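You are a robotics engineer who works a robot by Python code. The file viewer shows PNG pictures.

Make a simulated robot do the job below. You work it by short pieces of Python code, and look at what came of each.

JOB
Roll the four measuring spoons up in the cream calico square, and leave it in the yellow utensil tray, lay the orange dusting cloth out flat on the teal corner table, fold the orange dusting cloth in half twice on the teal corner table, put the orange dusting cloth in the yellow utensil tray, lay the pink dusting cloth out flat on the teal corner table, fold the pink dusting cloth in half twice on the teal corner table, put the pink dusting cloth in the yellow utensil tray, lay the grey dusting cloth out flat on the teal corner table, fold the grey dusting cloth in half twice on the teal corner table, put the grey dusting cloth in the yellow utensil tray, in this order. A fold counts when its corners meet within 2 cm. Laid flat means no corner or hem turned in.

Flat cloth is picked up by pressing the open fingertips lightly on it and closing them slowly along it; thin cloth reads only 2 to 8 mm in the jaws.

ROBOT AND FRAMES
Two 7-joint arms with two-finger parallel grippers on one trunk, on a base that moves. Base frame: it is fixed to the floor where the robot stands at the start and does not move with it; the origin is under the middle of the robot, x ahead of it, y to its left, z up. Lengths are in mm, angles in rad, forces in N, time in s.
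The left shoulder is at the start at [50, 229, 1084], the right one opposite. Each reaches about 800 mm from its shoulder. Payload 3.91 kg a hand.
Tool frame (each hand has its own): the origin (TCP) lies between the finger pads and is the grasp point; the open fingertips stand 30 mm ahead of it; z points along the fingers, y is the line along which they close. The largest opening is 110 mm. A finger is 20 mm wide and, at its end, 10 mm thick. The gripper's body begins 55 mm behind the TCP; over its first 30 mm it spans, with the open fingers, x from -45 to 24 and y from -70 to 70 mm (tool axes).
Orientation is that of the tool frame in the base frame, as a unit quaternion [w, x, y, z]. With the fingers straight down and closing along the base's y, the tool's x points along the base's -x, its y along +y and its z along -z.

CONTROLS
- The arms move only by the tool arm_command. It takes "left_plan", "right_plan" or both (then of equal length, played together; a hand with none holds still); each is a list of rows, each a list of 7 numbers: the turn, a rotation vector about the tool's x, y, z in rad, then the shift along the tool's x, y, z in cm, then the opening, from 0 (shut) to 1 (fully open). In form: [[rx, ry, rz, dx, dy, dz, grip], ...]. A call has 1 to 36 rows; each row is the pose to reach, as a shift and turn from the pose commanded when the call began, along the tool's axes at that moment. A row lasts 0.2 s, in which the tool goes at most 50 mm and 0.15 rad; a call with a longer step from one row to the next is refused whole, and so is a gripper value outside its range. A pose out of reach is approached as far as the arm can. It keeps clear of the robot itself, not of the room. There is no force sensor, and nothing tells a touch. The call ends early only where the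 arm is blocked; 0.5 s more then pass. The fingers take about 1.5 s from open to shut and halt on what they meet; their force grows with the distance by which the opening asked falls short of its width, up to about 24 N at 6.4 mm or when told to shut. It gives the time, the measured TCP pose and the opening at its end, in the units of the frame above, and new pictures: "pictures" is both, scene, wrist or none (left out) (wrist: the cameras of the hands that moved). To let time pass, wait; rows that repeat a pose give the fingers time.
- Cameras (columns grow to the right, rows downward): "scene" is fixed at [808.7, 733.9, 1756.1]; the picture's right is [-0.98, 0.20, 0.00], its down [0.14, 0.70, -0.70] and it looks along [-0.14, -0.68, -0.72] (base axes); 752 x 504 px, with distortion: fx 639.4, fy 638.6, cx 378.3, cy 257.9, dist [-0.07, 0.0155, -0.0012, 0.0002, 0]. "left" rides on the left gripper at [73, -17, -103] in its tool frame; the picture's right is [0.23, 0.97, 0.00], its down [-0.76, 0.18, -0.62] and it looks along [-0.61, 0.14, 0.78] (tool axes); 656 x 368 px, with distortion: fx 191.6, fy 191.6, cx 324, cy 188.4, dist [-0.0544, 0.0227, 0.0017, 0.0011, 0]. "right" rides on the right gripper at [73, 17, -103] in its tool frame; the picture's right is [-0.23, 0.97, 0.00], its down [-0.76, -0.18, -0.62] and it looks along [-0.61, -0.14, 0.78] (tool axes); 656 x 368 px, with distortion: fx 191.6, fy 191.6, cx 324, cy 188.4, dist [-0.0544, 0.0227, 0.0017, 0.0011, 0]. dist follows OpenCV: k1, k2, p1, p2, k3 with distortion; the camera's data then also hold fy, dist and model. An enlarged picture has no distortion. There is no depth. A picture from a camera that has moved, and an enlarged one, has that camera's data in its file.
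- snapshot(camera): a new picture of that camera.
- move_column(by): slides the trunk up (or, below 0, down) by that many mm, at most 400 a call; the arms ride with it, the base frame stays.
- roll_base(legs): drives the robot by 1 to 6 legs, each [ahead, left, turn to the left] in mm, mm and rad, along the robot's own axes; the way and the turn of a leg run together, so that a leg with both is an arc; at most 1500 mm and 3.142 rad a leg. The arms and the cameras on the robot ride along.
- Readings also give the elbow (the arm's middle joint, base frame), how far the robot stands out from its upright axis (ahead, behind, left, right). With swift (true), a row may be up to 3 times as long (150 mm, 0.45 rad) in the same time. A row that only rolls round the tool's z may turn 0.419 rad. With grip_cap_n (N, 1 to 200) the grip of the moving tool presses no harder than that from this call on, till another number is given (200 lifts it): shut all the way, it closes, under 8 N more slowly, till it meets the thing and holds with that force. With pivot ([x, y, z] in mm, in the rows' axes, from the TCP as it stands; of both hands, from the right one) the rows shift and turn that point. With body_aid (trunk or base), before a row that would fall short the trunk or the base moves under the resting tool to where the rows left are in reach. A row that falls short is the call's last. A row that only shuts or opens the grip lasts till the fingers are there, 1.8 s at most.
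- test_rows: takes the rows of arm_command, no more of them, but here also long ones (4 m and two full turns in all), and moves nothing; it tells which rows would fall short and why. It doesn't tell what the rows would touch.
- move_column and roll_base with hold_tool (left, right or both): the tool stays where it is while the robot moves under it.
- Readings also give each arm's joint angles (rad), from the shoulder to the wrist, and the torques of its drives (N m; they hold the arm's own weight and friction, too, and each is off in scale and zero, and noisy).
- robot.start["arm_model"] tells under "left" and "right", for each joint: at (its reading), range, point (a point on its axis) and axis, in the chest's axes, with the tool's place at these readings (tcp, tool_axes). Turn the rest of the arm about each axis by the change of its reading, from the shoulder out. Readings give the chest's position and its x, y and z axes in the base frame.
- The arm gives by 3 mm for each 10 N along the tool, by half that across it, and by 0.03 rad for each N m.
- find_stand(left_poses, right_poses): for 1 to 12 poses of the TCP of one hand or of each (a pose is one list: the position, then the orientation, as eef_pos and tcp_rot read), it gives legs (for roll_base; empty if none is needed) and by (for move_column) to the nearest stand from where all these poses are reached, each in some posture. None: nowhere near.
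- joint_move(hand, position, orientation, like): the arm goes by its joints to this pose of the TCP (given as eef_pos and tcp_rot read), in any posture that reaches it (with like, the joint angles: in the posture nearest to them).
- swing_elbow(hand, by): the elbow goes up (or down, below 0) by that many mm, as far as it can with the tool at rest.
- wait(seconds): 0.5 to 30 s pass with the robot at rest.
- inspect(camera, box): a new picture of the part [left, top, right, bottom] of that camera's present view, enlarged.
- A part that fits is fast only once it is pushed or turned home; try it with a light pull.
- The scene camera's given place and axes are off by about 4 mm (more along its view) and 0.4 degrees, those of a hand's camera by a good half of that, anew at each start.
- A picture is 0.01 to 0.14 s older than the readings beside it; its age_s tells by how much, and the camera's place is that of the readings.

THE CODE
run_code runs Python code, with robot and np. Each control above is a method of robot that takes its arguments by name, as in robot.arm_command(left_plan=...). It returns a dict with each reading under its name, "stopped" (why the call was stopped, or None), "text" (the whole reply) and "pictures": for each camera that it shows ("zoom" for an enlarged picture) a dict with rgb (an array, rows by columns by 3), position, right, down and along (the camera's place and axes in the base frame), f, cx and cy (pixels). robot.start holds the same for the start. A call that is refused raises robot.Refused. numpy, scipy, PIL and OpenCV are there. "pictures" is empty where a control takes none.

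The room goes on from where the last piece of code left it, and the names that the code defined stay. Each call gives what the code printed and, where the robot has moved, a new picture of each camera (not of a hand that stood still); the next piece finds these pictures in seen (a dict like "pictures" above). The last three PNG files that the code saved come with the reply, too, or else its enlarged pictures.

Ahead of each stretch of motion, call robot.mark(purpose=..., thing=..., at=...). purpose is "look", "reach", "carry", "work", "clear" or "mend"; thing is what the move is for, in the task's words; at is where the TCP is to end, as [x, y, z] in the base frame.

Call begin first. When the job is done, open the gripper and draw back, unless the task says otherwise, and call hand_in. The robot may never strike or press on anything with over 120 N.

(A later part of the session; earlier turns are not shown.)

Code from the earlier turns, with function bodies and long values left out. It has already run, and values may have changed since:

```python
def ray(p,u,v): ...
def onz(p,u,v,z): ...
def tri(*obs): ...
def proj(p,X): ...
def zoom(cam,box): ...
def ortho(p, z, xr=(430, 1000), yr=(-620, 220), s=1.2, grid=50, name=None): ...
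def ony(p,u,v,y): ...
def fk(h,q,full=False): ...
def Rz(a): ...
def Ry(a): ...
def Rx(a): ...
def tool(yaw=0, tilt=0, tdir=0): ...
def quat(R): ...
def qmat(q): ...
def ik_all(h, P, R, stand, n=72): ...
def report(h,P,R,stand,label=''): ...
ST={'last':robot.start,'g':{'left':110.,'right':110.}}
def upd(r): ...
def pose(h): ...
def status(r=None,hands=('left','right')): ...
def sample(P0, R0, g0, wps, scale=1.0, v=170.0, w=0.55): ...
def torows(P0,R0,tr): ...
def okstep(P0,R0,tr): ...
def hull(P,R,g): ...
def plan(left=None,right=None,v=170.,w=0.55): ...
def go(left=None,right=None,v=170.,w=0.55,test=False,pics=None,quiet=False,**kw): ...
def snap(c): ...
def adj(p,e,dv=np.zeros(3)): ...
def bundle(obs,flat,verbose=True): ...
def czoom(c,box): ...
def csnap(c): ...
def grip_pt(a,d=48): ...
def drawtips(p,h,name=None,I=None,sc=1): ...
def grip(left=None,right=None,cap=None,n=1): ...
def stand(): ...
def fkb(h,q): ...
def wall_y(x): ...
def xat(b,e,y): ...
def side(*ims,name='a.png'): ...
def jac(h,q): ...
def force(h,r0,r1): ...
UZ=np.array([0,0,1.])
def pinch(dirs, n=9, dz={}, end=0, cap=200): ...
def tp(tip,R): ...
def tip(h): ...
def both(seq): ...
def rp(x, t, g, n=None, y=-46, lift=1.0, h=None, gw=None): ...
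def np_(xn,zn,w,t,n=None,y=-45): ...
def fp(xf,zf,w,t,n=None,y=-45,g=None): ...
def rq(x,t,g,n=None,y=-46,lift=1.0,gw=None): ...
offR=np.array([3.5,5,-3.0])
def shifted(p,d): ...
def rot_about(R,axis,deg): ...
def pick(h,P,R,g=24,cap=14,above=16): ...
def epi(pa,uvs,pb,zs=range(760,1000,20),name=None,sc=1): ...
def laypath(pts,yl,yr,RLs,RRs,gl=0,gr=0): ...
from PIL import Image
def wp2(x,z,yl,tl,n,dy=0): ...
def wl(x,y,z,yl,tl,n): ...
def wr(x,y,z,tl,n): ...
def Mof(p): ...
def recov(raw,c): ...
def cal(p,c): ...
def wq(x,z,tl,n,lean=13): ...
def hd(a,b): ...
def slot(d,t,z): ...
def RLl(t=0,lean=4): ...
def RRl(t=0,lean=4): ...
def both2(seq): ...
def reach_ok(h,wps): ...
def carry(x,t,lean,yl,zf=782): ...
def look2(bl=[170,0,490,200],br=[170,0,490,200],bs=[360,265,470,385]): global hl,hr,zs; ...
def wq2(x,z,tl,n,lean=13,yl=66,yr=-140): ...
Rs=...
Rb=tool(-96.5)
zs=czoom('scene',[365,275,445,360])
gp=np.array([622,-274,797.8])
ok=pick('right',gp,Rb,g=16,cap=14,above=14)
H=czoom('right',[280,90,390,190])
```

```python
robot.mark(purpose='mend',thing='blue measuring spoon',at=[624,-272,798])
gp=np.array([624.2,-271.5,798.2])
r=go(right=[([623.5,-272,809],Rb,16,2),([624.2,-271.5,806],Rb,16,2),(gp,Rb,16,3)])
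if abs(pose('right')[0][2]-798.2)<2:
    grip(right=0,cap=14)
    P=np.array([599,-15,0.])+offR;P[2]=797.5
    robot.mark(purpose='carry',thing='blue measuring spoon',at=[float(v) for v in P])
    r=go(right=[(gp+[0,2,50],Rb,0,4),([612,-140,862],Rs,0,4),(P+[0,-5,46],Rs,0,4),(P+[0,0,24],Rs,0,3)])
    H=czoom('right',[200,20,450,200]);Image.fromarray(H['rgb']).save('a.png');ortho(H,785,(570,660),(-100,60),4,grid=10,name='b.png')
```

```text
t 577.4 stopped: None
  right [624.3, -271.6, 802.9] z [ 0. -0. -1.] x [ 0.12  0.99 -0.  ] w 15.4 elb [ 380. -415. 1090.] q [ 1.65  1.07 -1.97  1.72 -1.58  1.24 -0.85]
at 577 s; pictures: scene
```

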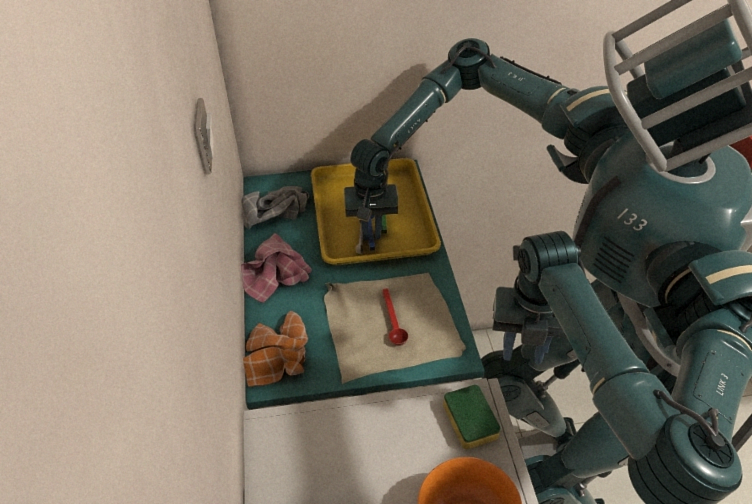

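```python
H=czoom('right',[280,90,390,190]);Image.fromarray(H['rgb']).save('a.png')
zs=czoom('scene',[345,215,395,262]);Image.fromarray(zs['rgb']).save('z.png')
print(ST['last']['text'] if 'text' in ST['last'] else '')
```

```text
time: 577.4
left_eef_pos: [480.5, 221.1, 985.5]
left_tcp_rot: [-0.001, -0.574, 0.819, -0.002]
left_width: 36.1
left_joint angles: [1.965, 0.841, -1.609, 2.36, -1.204, 1.562, -0.365]
left_joint torques: [11.2, -1.52, 7.63, -2.45, 0.02, 0.06, -0.01]
left_elbow: [458.1, 521.1, 1169.0]
right_eef_pos: [624.3, -271.6, 802.9]
right_tcp_rot: [0.002, 0.748, 0.664, 0.001]
right_width: 15.4
right_joint angles: [1.648, 1.068, -1.969, 1.716, -1.585, 1.237, -0.852]
right_joint torques: [4.48, -1.42, 1.6, 0.44, 0.09, -1.3, 0.07]
right_elbow: [380.2, -415.1, 1090.0]
right joints allow a turn about the tool's z of: [3.84, -2.094]
trunk travel left (down, up): [-304.0, 199.0]
robot x, y, heading: [182.3, 82.9, -0.039]
stands out: [510.0, 300.0, 510.0, 560.0]
chest position: [183.6, 85.9, 1085.1]
chest axes: [[0.9991, -0.0418, 0.0018], [0.0418, 0.9991, -0.0009], [-0.0018, 0.001, 1.0]]
at 577 s; pictures: a.png, z.png
```

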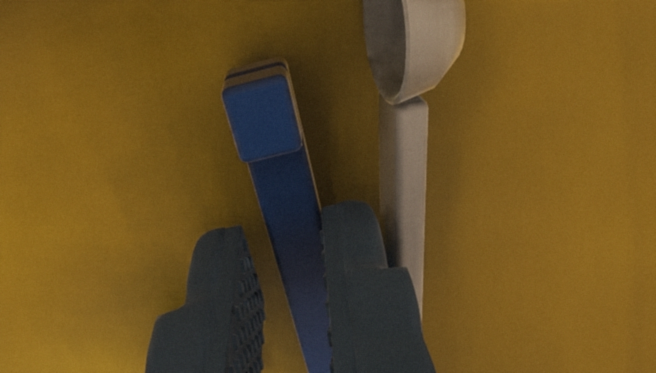

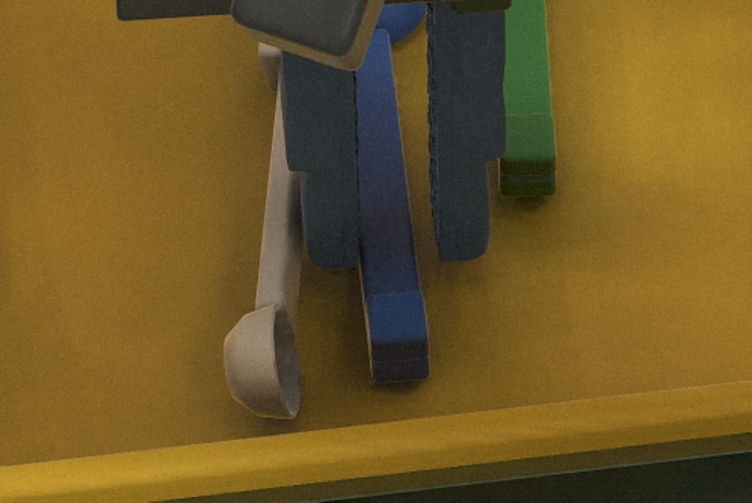

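```python
CMD={'left':None,'right':(np.array([624,-272.3,792.5]),Rb)}
def base(h): return CMD[h] if CMD[h] is not None else pose(h)
def plan(left=None,right=None,v=170.,w=0.55):
    sc=1.0
    while True:
        tr={h:sample(*base(h),ST['g'][h],wp,sc,v,w) for h,wp in(('left',left),('right',right)) if wp}
        if all(okstep(*base(h),t) for h,t in tr.items()): break
        sc*=1.05
    n=max(len(t) for t in tr.values())
    for h in tr: tr[h]+= [tr[h][-1]]*(n-len(tr[h]))
    return tr,n
def go(left=None,right=None,v=170.,w=0.55,test=False,pics=None,quiet=False,**kw):
    tr,n=plan(left,right,v,w)
    k=int(np.ceil(n/36))
    if test:
        for h,t in tr.items():
            hs=[hull(*a) for a in t]
            print(h,'rows',n,'min tip z %.0f body z %.0f'%(min(a[0][:,2].min() for a in hs),min(a[1][:,2].min() for a in hs)),'max x %.0f y %.0f..%.0f'%(max(np.vstack(a)[:,0].max() for a in hs),min(np.vstack(a)[:,1].min() for a in hs),max(np.vstack(a)[:,1].max() for a in hs)))
        s=robot.test_rows(**{h+'_plan':torows(*base(h),t[::-1][::k][::-1]) for h,t in tr.items()})['text'];print(s);return 'every row' in s
    m=int(np.ceil(n/k))
    for i in range(0,n,m):
        a={h+'_plan':torows(*base(h),t[i:i+m]) for h,t in tr.items()}
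        r=upd(robot.arm_command(**a,**kw))
        for h,t in tr.items():
            e=t[i:i+m][-1];ST['g'][h]=e[2];CMD[h]=(np.array(e[0]),np.array(e[1]))
        bad=[h for h,t in tr.items() if np.linalg.norm(pose(h)[0]-CMD[h][0])>12]
        if r['stopped'] or bad or 'out of reach' in r['text']:
            print('STOPPED/SHORT',bad,[l for l in r['text'].splitlines() if 'reach' in l or 'stop' in l or 'block' in l]);r['stopped']=r['stopped'] or 'short'
            for h in tr: CMD[h]=None;ST['g'][h]=ST['g'][h] if r[h+'_width']<12 and ST['g'][h]==0 else r[h+'_width']
            break
    if not quiet: status(r,tuple(tr))
    return r
def cmdgo(h,wps,**kw): return go(**{h:wps},**kw)
r=go(right=[([624,-272.3,812],Rb,18,3)])
H=czoom('right',[280,70,390,170]);ortho(H,773,(590,660),(-310,-220),8,grid=5,name='b.png')
```

```text
t 578.8 stopped: None
  right [624.2, -271.7, 811.9] z [-0. -0. -1.] x [ 0.12  0.99 -0.  ] w 17.9 elb [ 378. -416. 1093.] q [ 1.66  1.08 -1.96  1.73 -1.57  1.27 -0.85]
at 579 s; pictures: scene, right, b.png
```

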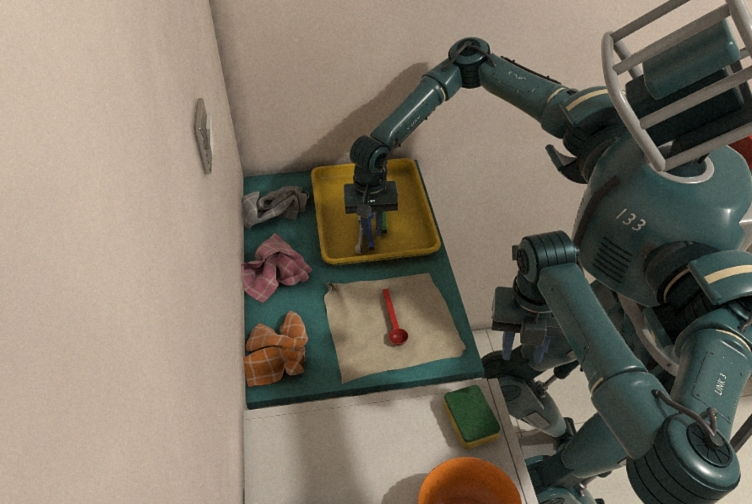

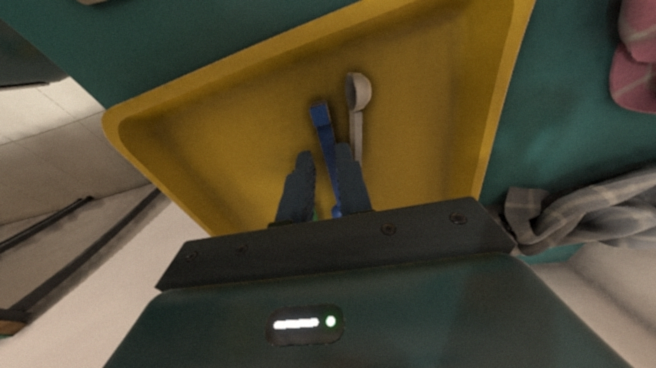

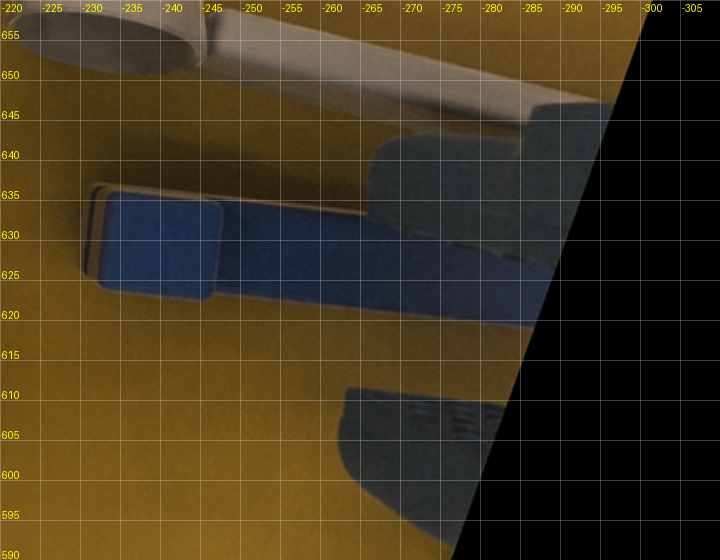

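```python
gp=np.array([628.6,-269,798.5])
r=go(right=[([628.6,-269,810],Rb,16,2),([628.6,-269,810],Rb,16,1),(gp,Rb,16,3)])
if abs(pose('right')[0][2]-798.5)<2:
    grip(right=0,cap=14)
    P=np.array([599,-14,0.])+offR;P[2]=797.5
    robot.mark(purpose='carry',thing='blue measuring spoon',at=[float(v) for v in P])
    r=go(right=[(gp+[0,2,50],Rb,0,4),([612,-140,862],Rs,0,4),(P+[0,-5,46],Rs,0,4),(P+[0,0,24],Rs,0,3)])
H=czoom('right',[200,20,450,200]);Image.fromarray(H['rgb']).save('a.png');ortho(H,785,(570,660),(-100,60),4,grid=10,name='b.png')
```

```text
t 580.5 stopped: None
  right [629.0, -268.4, 798.7] z [-0. -0. -1.] x [ 0.12  0.99 -0.  ] w 16.1 elb [ 386. -412. 1090.] q [ 1.64  1.04 -1.98  1.7  -1.58  1.23 -0.85]
widths 36.1 11.3 None
t 584.4 stopped: None
  right [602.2, -8.3, 821.5] z [ 0.  0. -1.] x [0. 1. 0.] w 11.3 elb [ 506. -279. 1101.] q [ 1.65  0.46 -1.9   1.81 -1.57  1.27 -0.27]
at 584 s; pictures: scene, right, a.png, b.png
```

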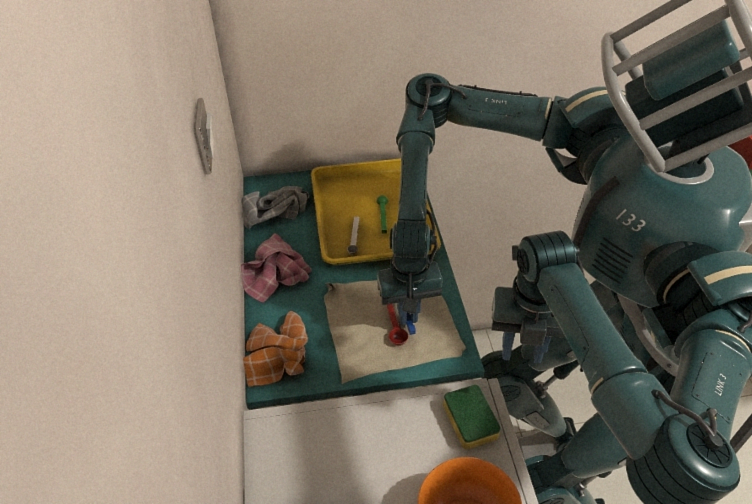

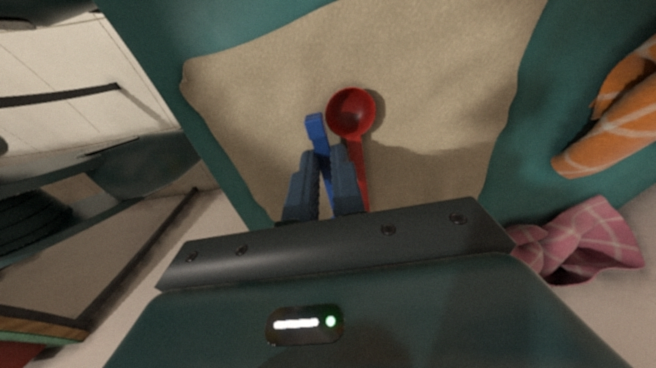

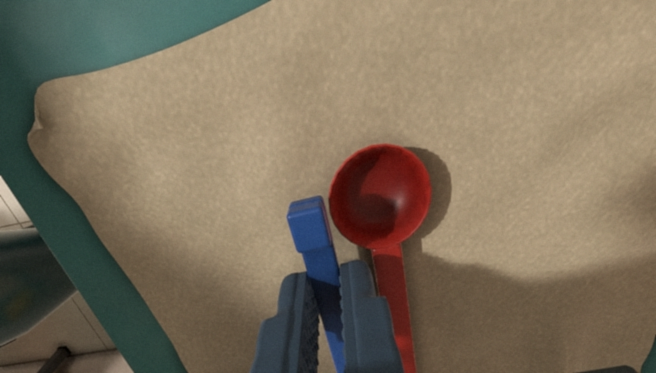

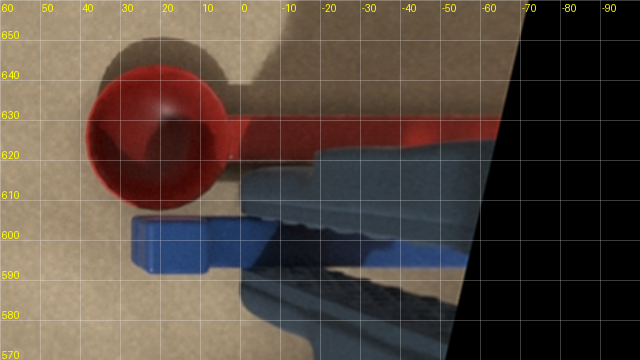

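```python
r=go(right=[([601.5,-11,808],Rs,0,2),([601.5,-11,797.5],Rs,0,3)],quiet=True);print(pose('right')[0])
robot.mark(purpose='clear',thing='blue measuring spoon',at=[600,-12,845])
r=go(right=[([599.5,-11,797.7],Rs,17,3),([599.5,-11,798.2],Rs,17,1),([599.5,-12,845],Rs,18,4)],quiet=True)
Rw=tool(-102)
robot.mark(purpose='reach',thing='white measuring spoon',at=[652,-276,804])
r=go(right=[([625,-150,864],Rw,28,4),([652,-270,850],Rw,30,4),([653,-278,836],Rw,30,2)])
H=czoom('right',[200,20,450,200]);Image.fromarray(H['rgb']).save('a.png');ortho(H,776,(560,700),(-400,-200),4,grid=10,name='b.png')
zs=czoom('scene',[365,275,445,360]);ortho(zs,780,(530,660),(-130,80),3,grid=10,name='z.png')
```

```text
[601.4 -10.2 797.3]
t 590.7 stopped: None
  right [652.8, -277.9, 835.7] z [-0.  0. -1.] x [0.21 0.98 0.  ] w 29.9 elb [ 392. -407. 1100.] q [ 1.7   1.02 -1.93  1.61 -1.51  1.32 -0.83]
at 591 s; pictures: scene, right, a.png, b.png, z.png
```

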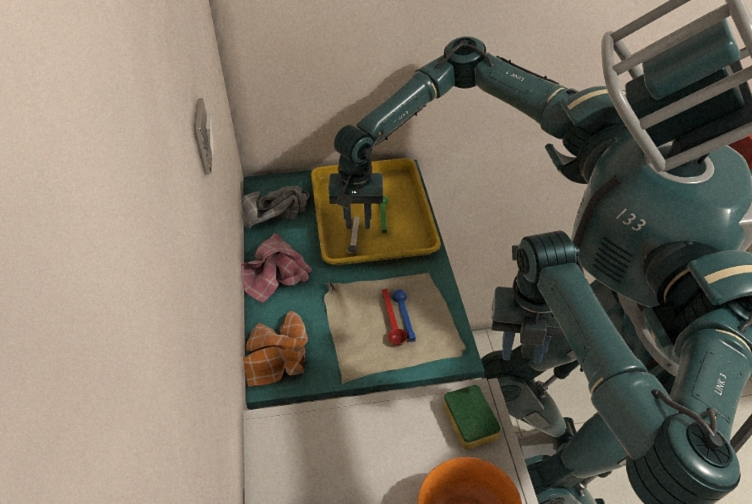

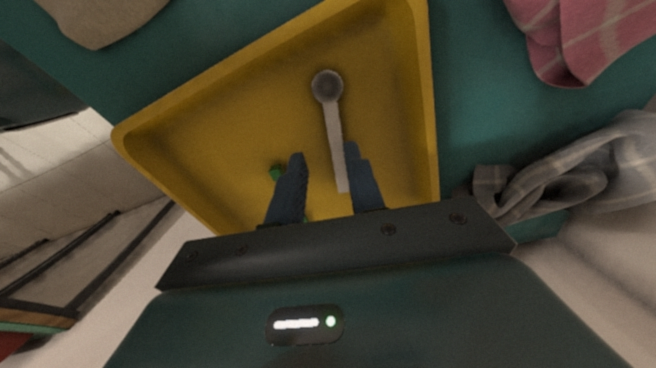

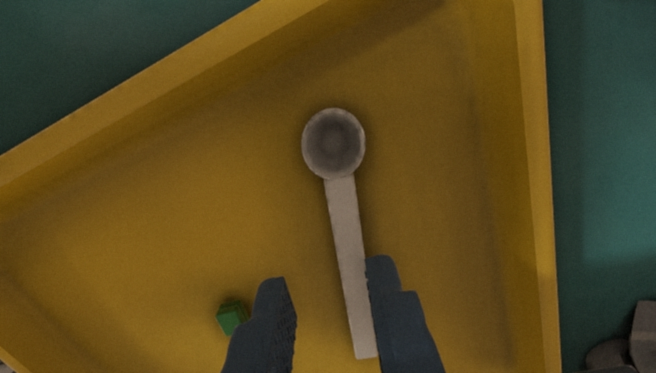

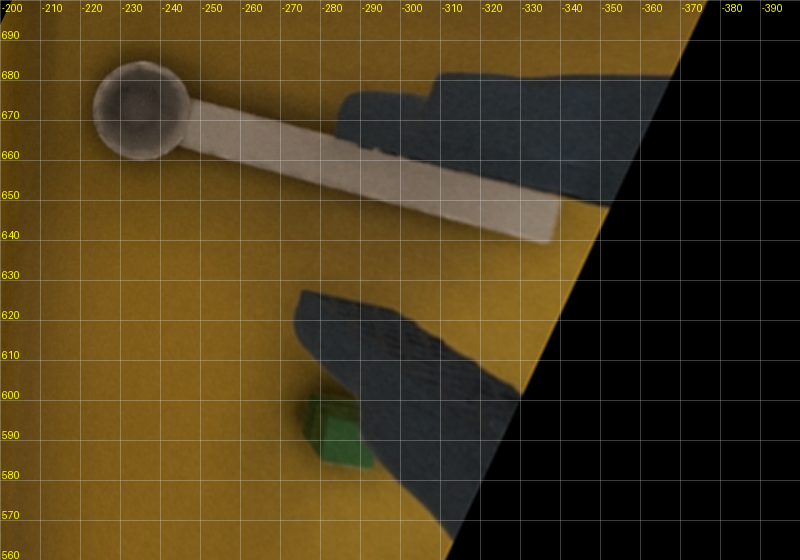

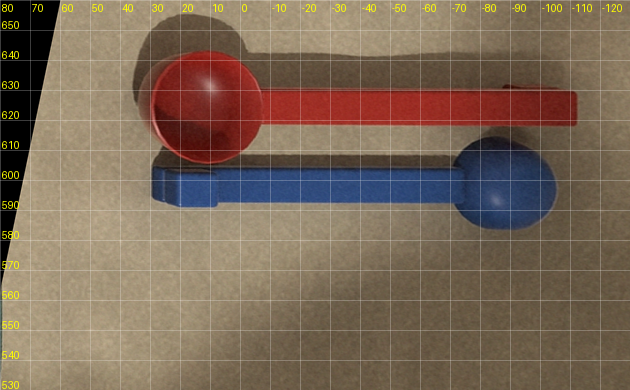

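```python
Rw=tool(-104.8);gp=np.array([662.7,-277.8,804])
ok=pick('right',gp,Rw,g=25,cap=14,above=16)
if ok:
    Rs2=tool(-91.3);P=np.array([578.3,-23,0.])+offR;P[2]=803
    robot.mark(purpose='carry',thing='white measuring spoon',at=[float(v) for v in P])
    r=go(right=[(gp+[-2,3,46],Rw,0,3),([615,-140,862],tool(-96),0,4),(P+[1,-6,36],Rs2,0,4),(P+[0,0,10],Rs2,0,2),(P,Rs2,0,3)])
    robot.mark(purpose='clear',thing='white measuring spoon',at=[580,-19,845])
    if abs(pose('right')[0][2]-803)<2:
        r=go(right=[(P+[-1.5,0,0.2],Rs2,18,3),(P+[-1.5,0,0.7],Rs2,18,1),(P+[-1.5,-1,44],Rs2,19,4)],quiet=True)
        Rg=tool(-98)
        robot.mark(purpose='reach',thing='green measuring spoon',at=[584,-340,798])
        r=go(right=[([582,-180,864],tool(-95),24,4),([584,-330,848],Rg,26,4),([584,-340,826],Rg,26,3)])
        H=czoom('right',[200,20,450,200]);Image.fromarray(H['rgb']).save('a.png');ortho(H,773,(540,640),(-420,-260),5,grid=10,name='b.png')
zs=czoom('scene',[365,275,445,360]);ortho(zs,780,(530,660),(-130,80),3,grid=10,name='z.png')
```

```text
widths 36.1 11.3 None
t 597.4 stopped: None
  right [581.7, -17.4, 803.4] z [ 0. -0. -1.] x [ 0.03  1.   -0.  ] w 11.3 elb [ 501. -289. 1093.] q [ 1.63  0.5  -1.94  1.89 -1.63  1.24 -0.19]
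t 602.4 stopped: None
  right [584.0, -339.1, 825.7] z [-0.  0. -1.] x [ 0.14  0.99 -0.  ] w 25.5 elb [ 313. -443. 1094.] q [ 1.75  1.3  -2.    1.79 -1.58  1.31 -1.  ]
at 602 s; pictures: scene, right, a.png, b.png, z.png
```

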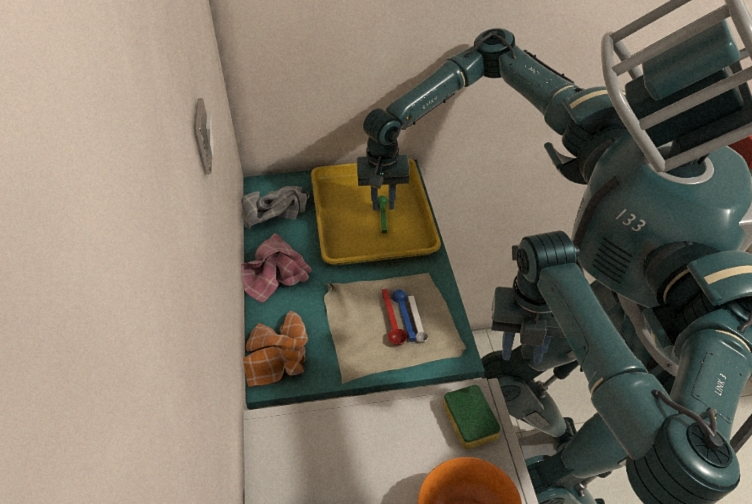

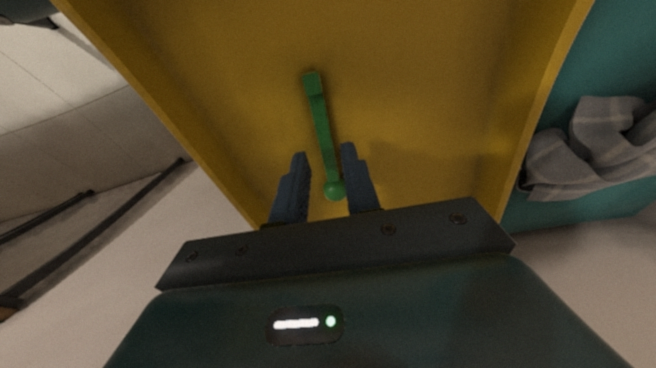

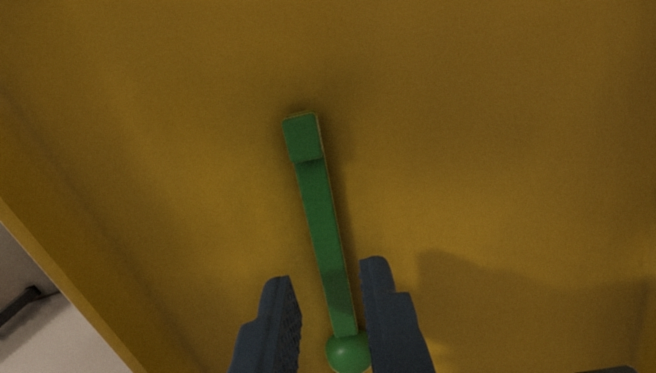

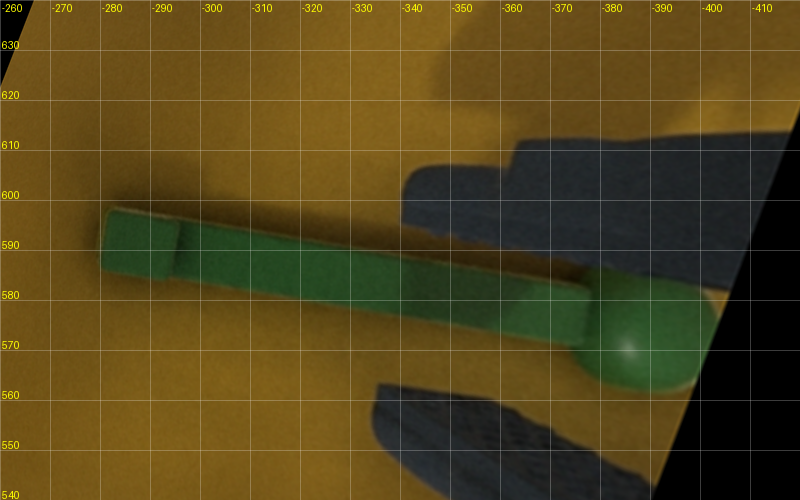

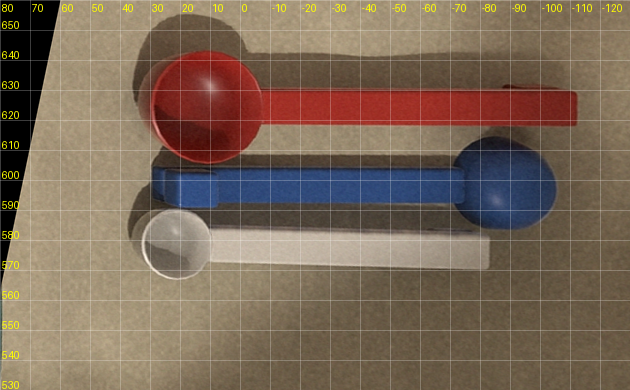

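```python
Rg=tool(-99.2);gp=np.array([583,-345,798.5])
ok=pick('right',gp,Rg,g=25,cap=14,above=16)
if ok:
    P=np.array([555,-49,0.])+offR;P[2]=797.5
    robot.mark(purpose='carry',thing='green measuring spoon',at=[float(v) for v in P])
    r=go(right=[(gp+[0,3,52],Rg,0,4),([568,-170,864],tool(-94),0,4),(P+[-1,-6,40],Rs,0,4),(P+[-.5,0,14],Rs,0,2),(P,Rs,0,3)])
    if abs(pose('right')[0][2]-797.5)<2:
        robot.mark(purpose='clear',thing='green measuring spoon',at=[556,-45,845])
        r=go(right=[(P+[-2,0,0.2],Rs,17,3),(P+[-2,0,0.7],Rs,17,1),(P+[-2,-1,46],Rs,18,4)],quiet=True)
        robot.mark(purpose='reach',thing='cream calico square, near corners',at=[537,-131,835])
        RRv=tool(-88);RLv=tool(90)
        r=go(right=[([545,-100,850],RRv,28,3),([537,-132,835],RRv,28,4)],left=[([510,150,915],tool(82),30,4),([522,58,838],tool(90,8,-90),28,6)],grip_cap_n=200)
hl=csnap('left');hr=csnap('right')
side(ortho(hl,765,(480,660),(-40,110),3.5,grid=10),ortho(hr,766,(480,660),(-180,-30),3.5,grid=10),name='b.png')
zl=czoom('left',[270,80,390,170]);Image.fromarray(zl['rgb']).save('a.png')
```

```text
widths 36.1 11.3 None
t 610.3 stopped: None
  right [558.3, -43.5, 798.3] z [-0.  0. -1.] x [0. 1. 0.] w 11.3 elb [ 485. -316. 1092.] q [ 1.64  0.6  -1.97  2.01 -1.67  1.22 -0.19]
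t 615.2 stopped: None
  left [520.8, 57.8, 837.6] z [-0.   -0.14 -0.99] x [-0.   -0.99  0.14] w 28.1 elb [ 548.  373. 1101.] q [ 1.64  0.3  -1.84  2.   -1.64  1.19  0.17]
  right [537.0, -131.0, 834.9] z [-0.  0. -1.] x [-0.03  1.    0.  ] w 28.1 elb [ 414. -391. 1112.] q [ 1.75  0.93 -2.    2.18 -1.64  1.28 -0.4 ]
at 615 s; pictures: scene, right, left, b.png, a.png
```

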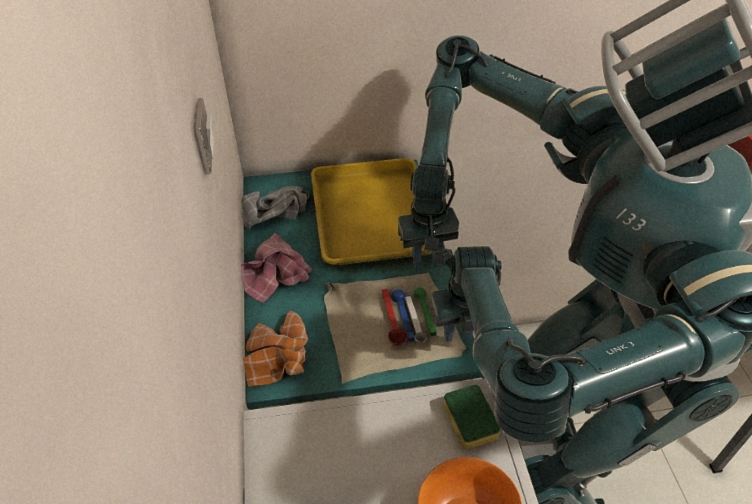

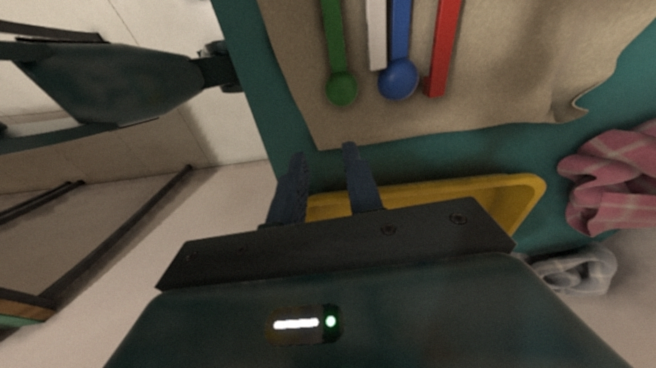

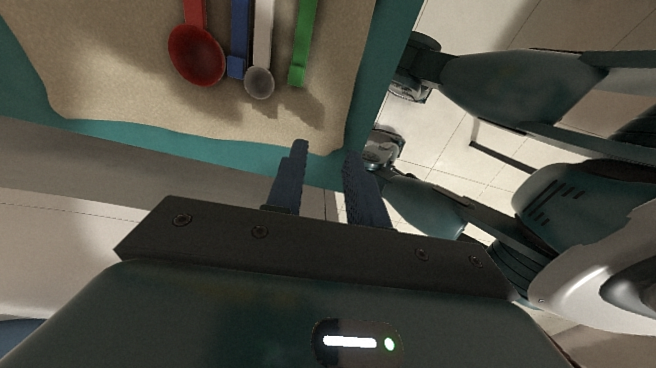

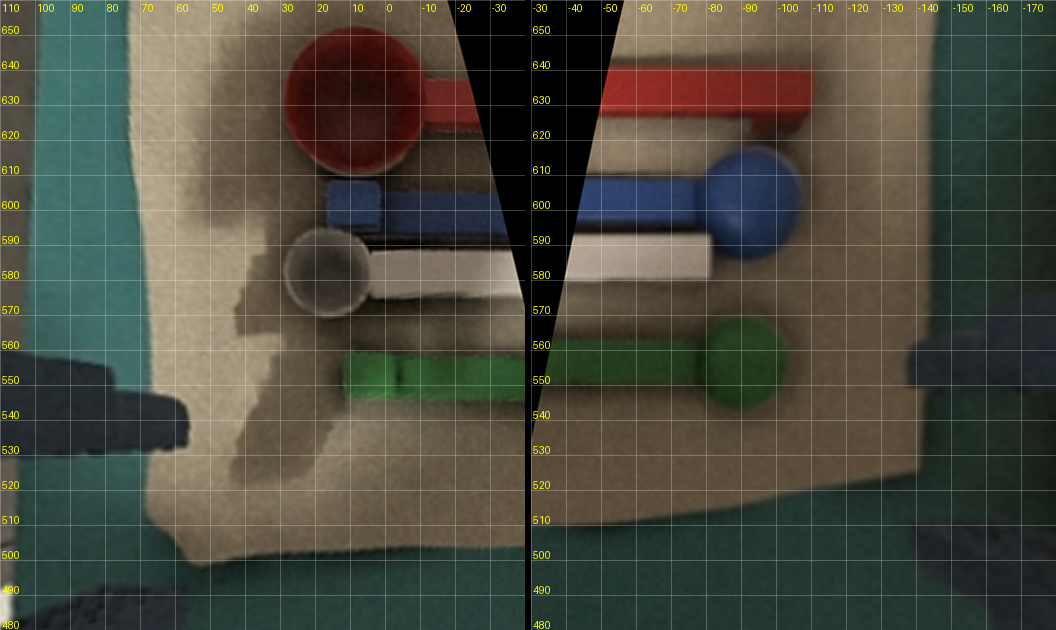

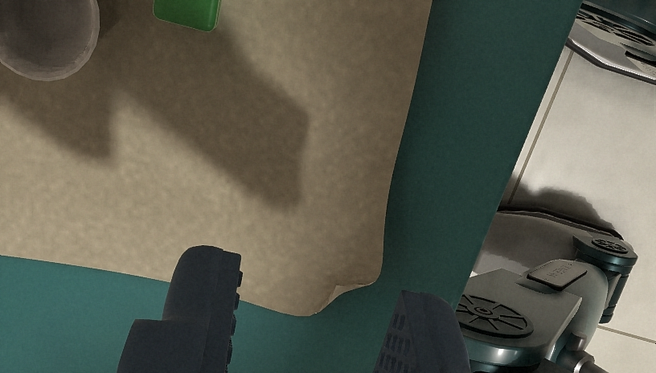

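```python
import inspect as _i
status()
print(CMD)
```

```text
t 615.2 stopped: None
  left [520.8, 57.8, 837.6] z [-0.   -0.14 -0.99] x [-0.   -0.99  0.14] w 28.1 elb [ 548.  373. 1101.] q [ 1.64  0.3  -1.84  2.   -1.64  1.19  0.17]
  right [537.0, -131.0, 834.9] z [-0.  0. -1.] x [-0.03  1.    0.  ] w 28.1 elb [ 414. -391. 1112.] q [ 1.75  0.93 -2.    2.18 -1.64  1.28 -0.4 ]
{'left': (array([522.,  58., 838.]), array([[-2.99954654e-16, -1.00000000e+00, -1.49393848e-17],
       [-9.90268069e-01,  3.10110916e-16, -1.39173101e-01],
       [ 1.39173101e-01, -3.34663565e-17, -9.90268069e-01]])), 'right': (array([ 537., -132.,  835.]), array([[-0.0348995 ,  0.99939083,  0.        ],
       [ 0.99939083,  0.0348995 ,  0.        ],
       [ 0.        ,  0.        , -1.        ]]))}
at 615 s; pictures: none, as the robot has not moved
```

```python
look2()
s=csnap('scene');Image.fromarray(s['rgb']).resize((1504,1008),Image.LANCZOS).save('s.png')
```

```text
at 615 s; pictures: a.png, z.png, s.png
```

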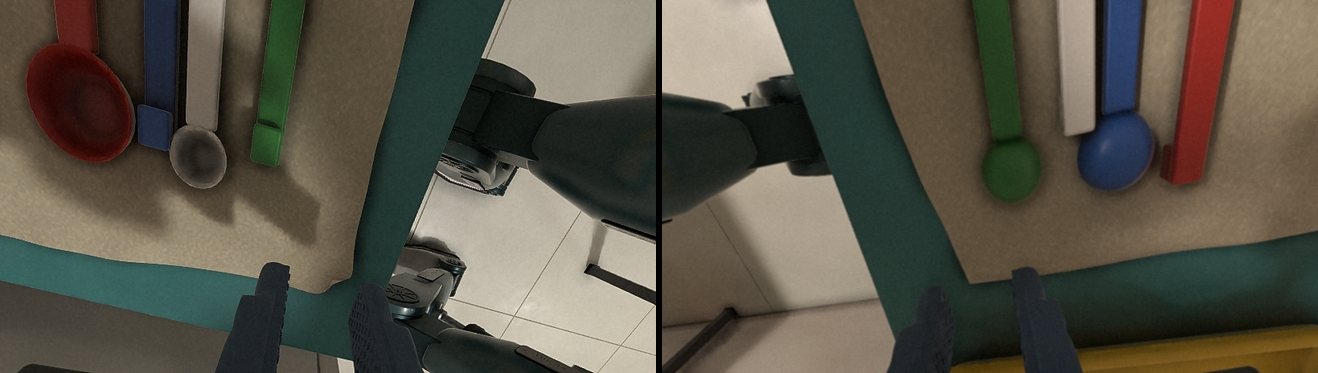

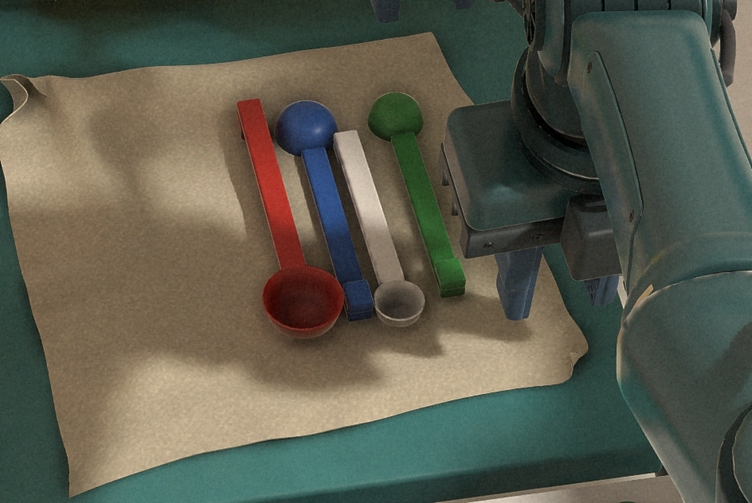

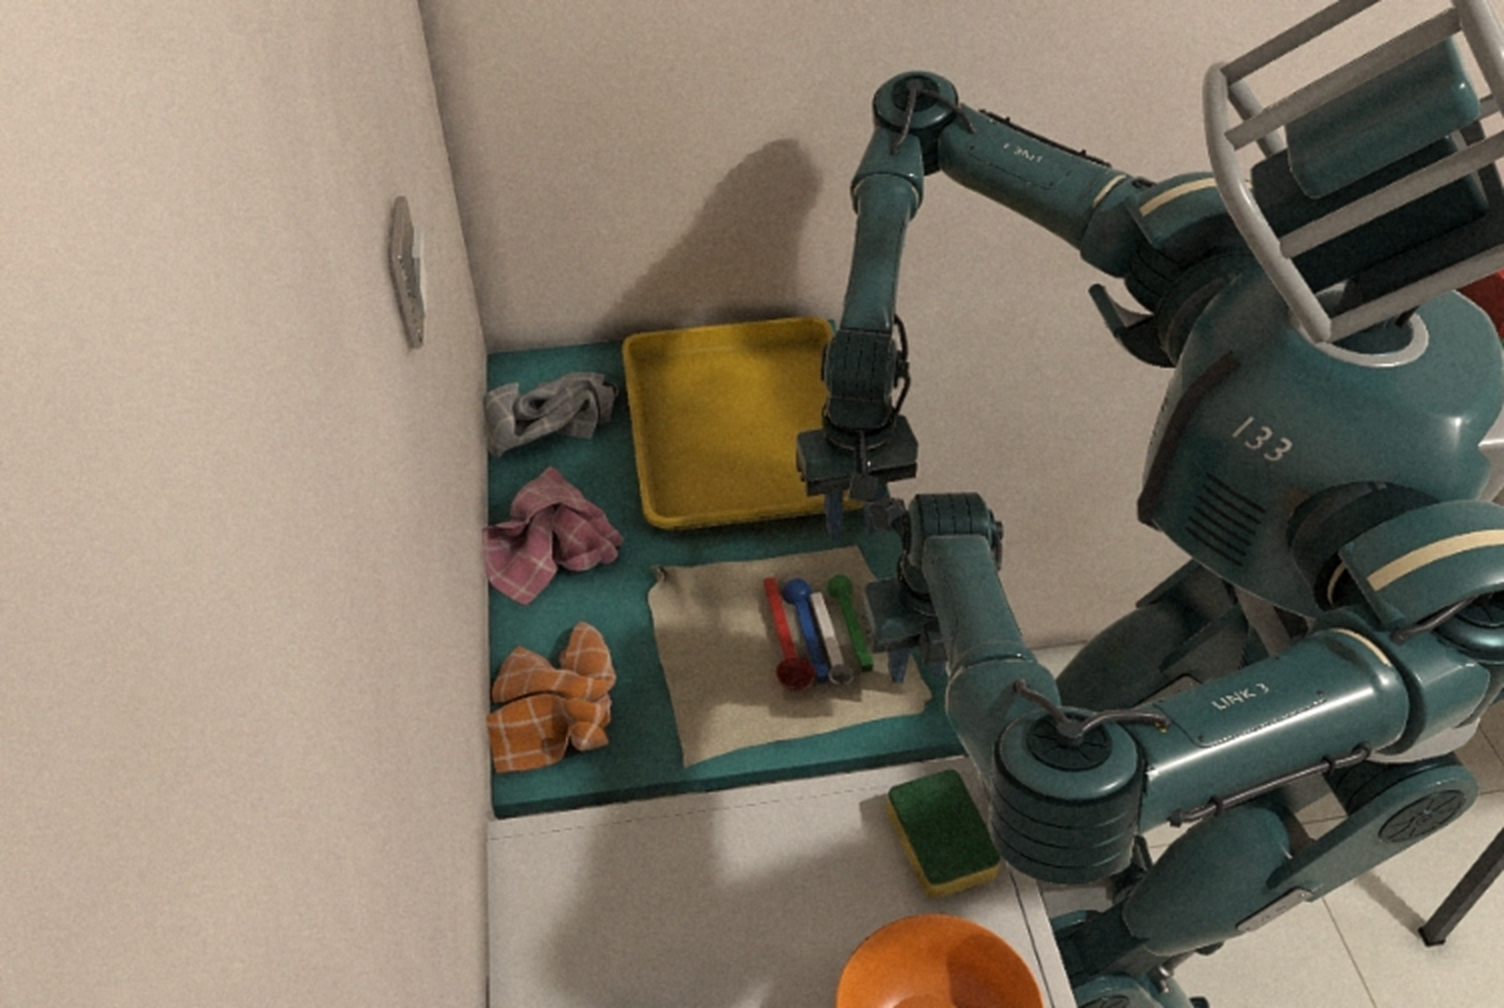

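```python
hl=csnap('left');hr=csnap('right')
a=ortho(hl,763.5,(470,680),(-40,110),4,grid=10);b=ortho(hr,765,(490,700),(-180,-30),4,grid=10);side(a,b,name='a.png')
```

```text
at 615 s; pictures: a.png
```

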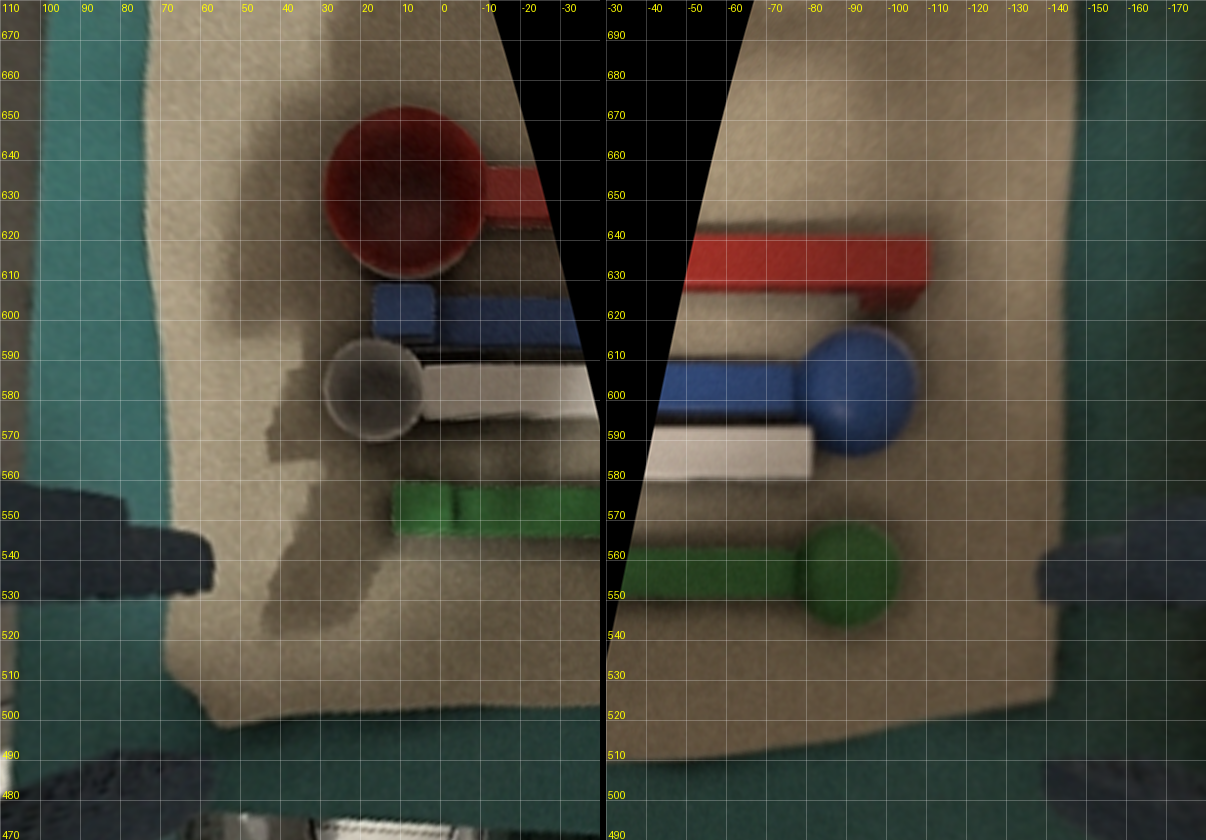

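```python
RL=tool(90,8,-90);RR=tool(-88)
PL=np.array([521.5,54.5,788.8]);PR=np.array([545.5,-129.5,789.8])
robot.mark(purpose='reach',thing='cream calico square',at=[float(v) for v in PR])
r=go(left=[(PL+[0,0,14],RL,28,3),(PL,RL,28,3)],right=[(PR+[0,0,14],RR,28,3),(PR,RR,28,3)])
def pinch2(dirs,n=8,end=4,cap=200,dz={}):
    # close slowly along the cloth from the commanded pose; keeps CMD up to date
    a={}
    for h,d in dirs.items():
        P,R=base(h);g0=ST['g'][h];rows=[]
        for i in range(1,n+2):
            f=min(1,i/n);g=g0+(end-g0)*f
            s=np.array(d,float)*(g0-g)+UZ*dz.get(h,0)*f
            rows.append([0,0,0]+[float(x) for x in R.T@s/10]+[float(g/110)])
        a[h+'_plan']=rows;ST['g'][h]=end;CMD[h]=(P+s,R)
    r=upd(robot.arm_command(**a,grip_cap_n=cap));status(r,tuple(dirs));return r
if not r['stopped']:
    r=pinch2({'left':RL[:,1]*0.5*np.sign(RL[0,1]),'right':RR[:,1]*0.5*np.sign(RR[0,1])},n=7,end=4.5)
look2()
```

```text
t 616.7 stopped: None
  left [520.6, 54.4, 794.1] z [ 0.   -0.14 -0.99] x [-0.   -0.99  0.14] w 28.1 elb [ 550.  365. 1074.] q [ 1.56  0.27 -1.9   1.95 -1.74  1.13  0.18]
  right [545.4, -128.5, 794.3] z [ 0.01  0.   -1.  ] x [-0.03  1.   -0.  ] w 27.8 elb [ 426. -382. 1093.] q [ 1.65  0.88 -2.02  2.11 -1.74  1.21 -0.4 ]
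t 619.0 stopped: None
  left [532.8, 53.4, 794.2] z [ 0.   -0.14 -0.99] x [-0.01 -0.99  0.14] w 3.2 elb [ 550.  366. 1073.] q [ 1.55  0.28 -1.89  1.91 -1.72  1.13  0.13]
  right [557.4, -127.3, 794.7] z [-0.  0. -1.] x [-0.03  1.    0.  ] w 3.7 elb [ 431. -378. 1093.] q [ 1.65  0.86 -2.01  2.06 -1.71  1.21 -0.43]
at 619 s; pictures: scene, right, left, a.png, z.png
```

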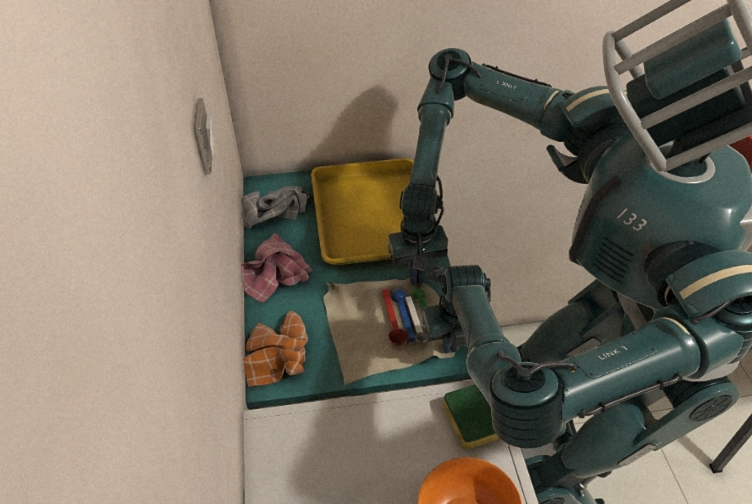

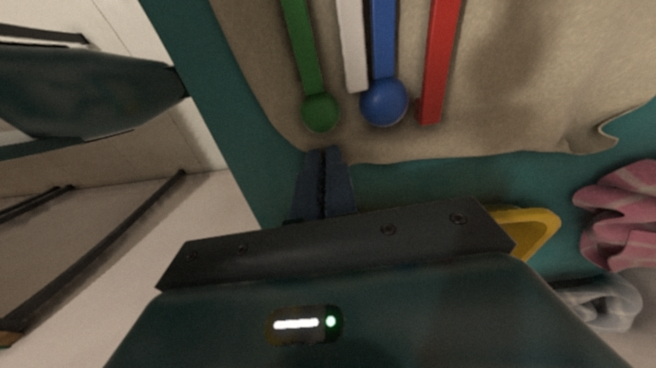

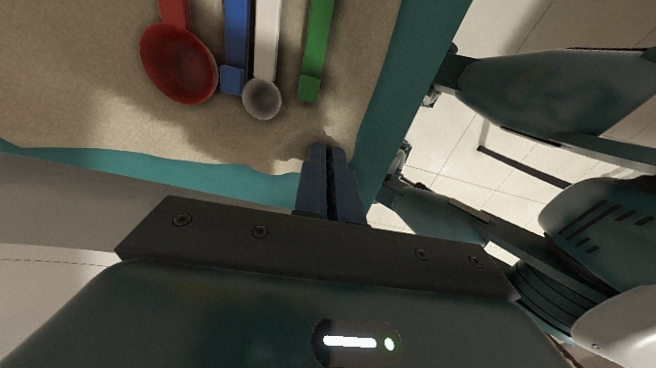

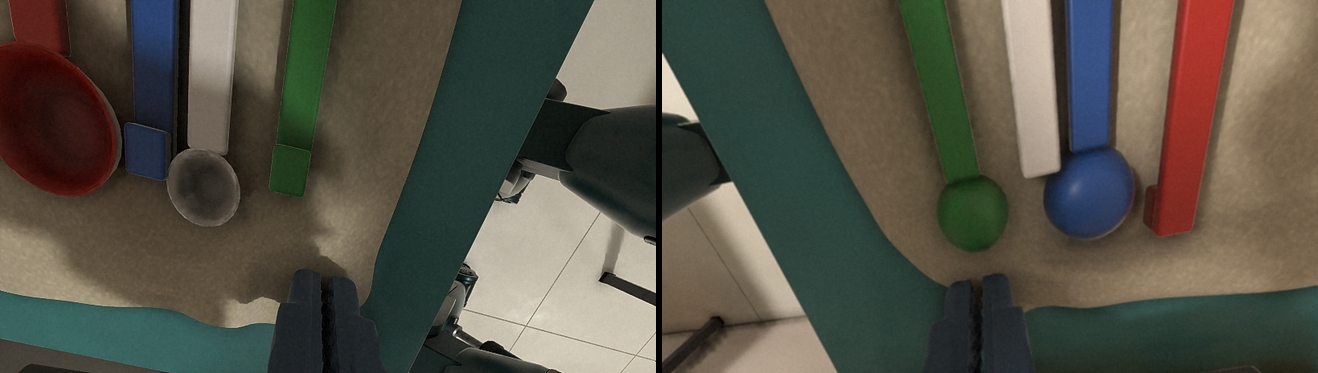

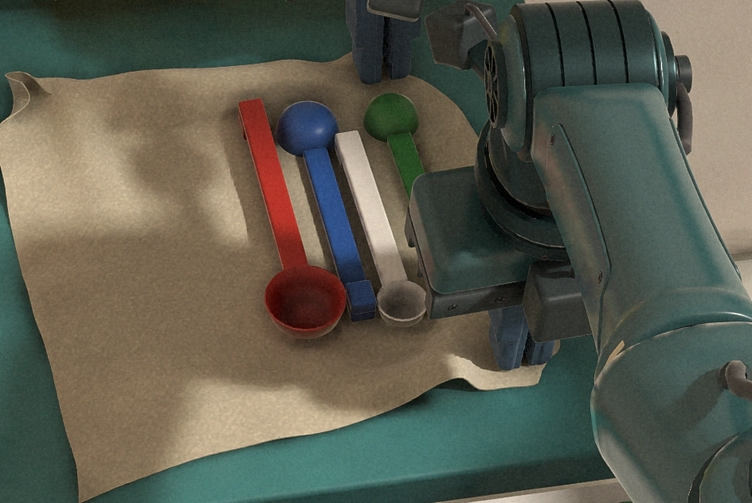

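```python
look2([270,110,380,180],[270,110,380,180],[405,265,465,365])
```

```text
at 619 s; pictures: a.png, z.png
```

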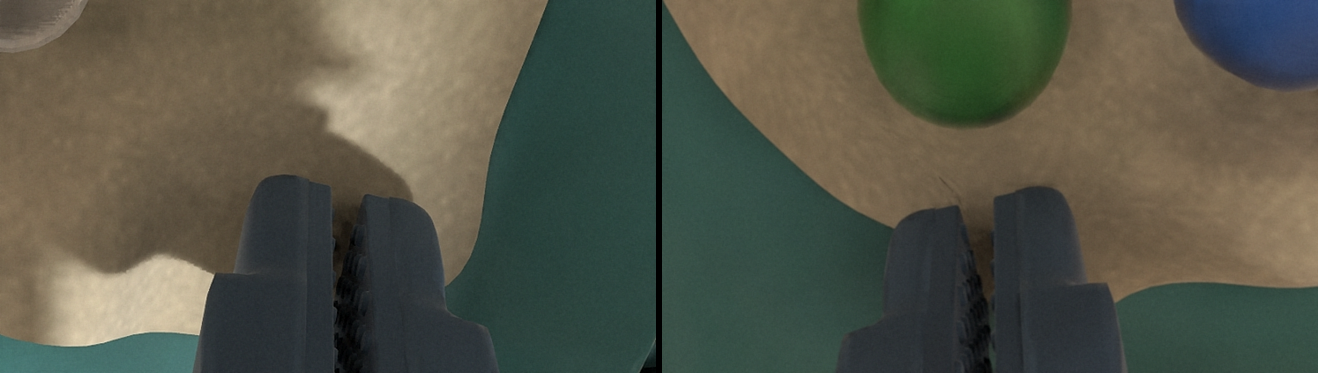

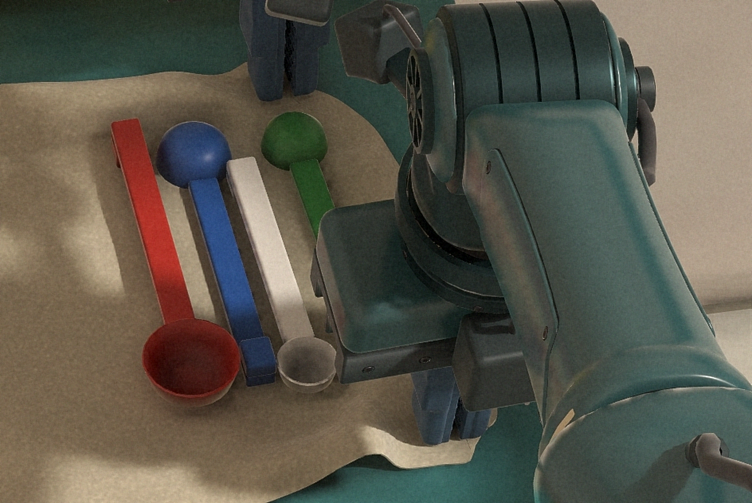

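```python
r=pinch2({'left':RL[:,1]*0.5*np.sign(RL[0,1]),'right':RR[:,1]*0.5*np.sign(RR[0,1])},n=2,end=0,cap=10)
look2([270,110,380,180],[270,110,380,180],[405,265,465,365])
```

```text
t 619.9 stopped: None
  left [533.3, 53.5, 794.2] z [-0.01 -0.15 -0.99] x [-0.01 -0.99  0.15] w 0.0 elb [ 550.  367. 1073.] q [ 1.55  0.28 -1.89  1.91 -1.71  1.13  0.12]
  right [558.2, -127.1, 794.9] z [ 0.  0. -1.] x [-0.03  1.    0.  ] w 0.0 elb [ 431. -378. 1092.] q [ 1.64  0.86 -2.01  2.06 -1.71  1.21 -0.44]
at 620 s; pictures: scene, right, left, a.png, z.png
```

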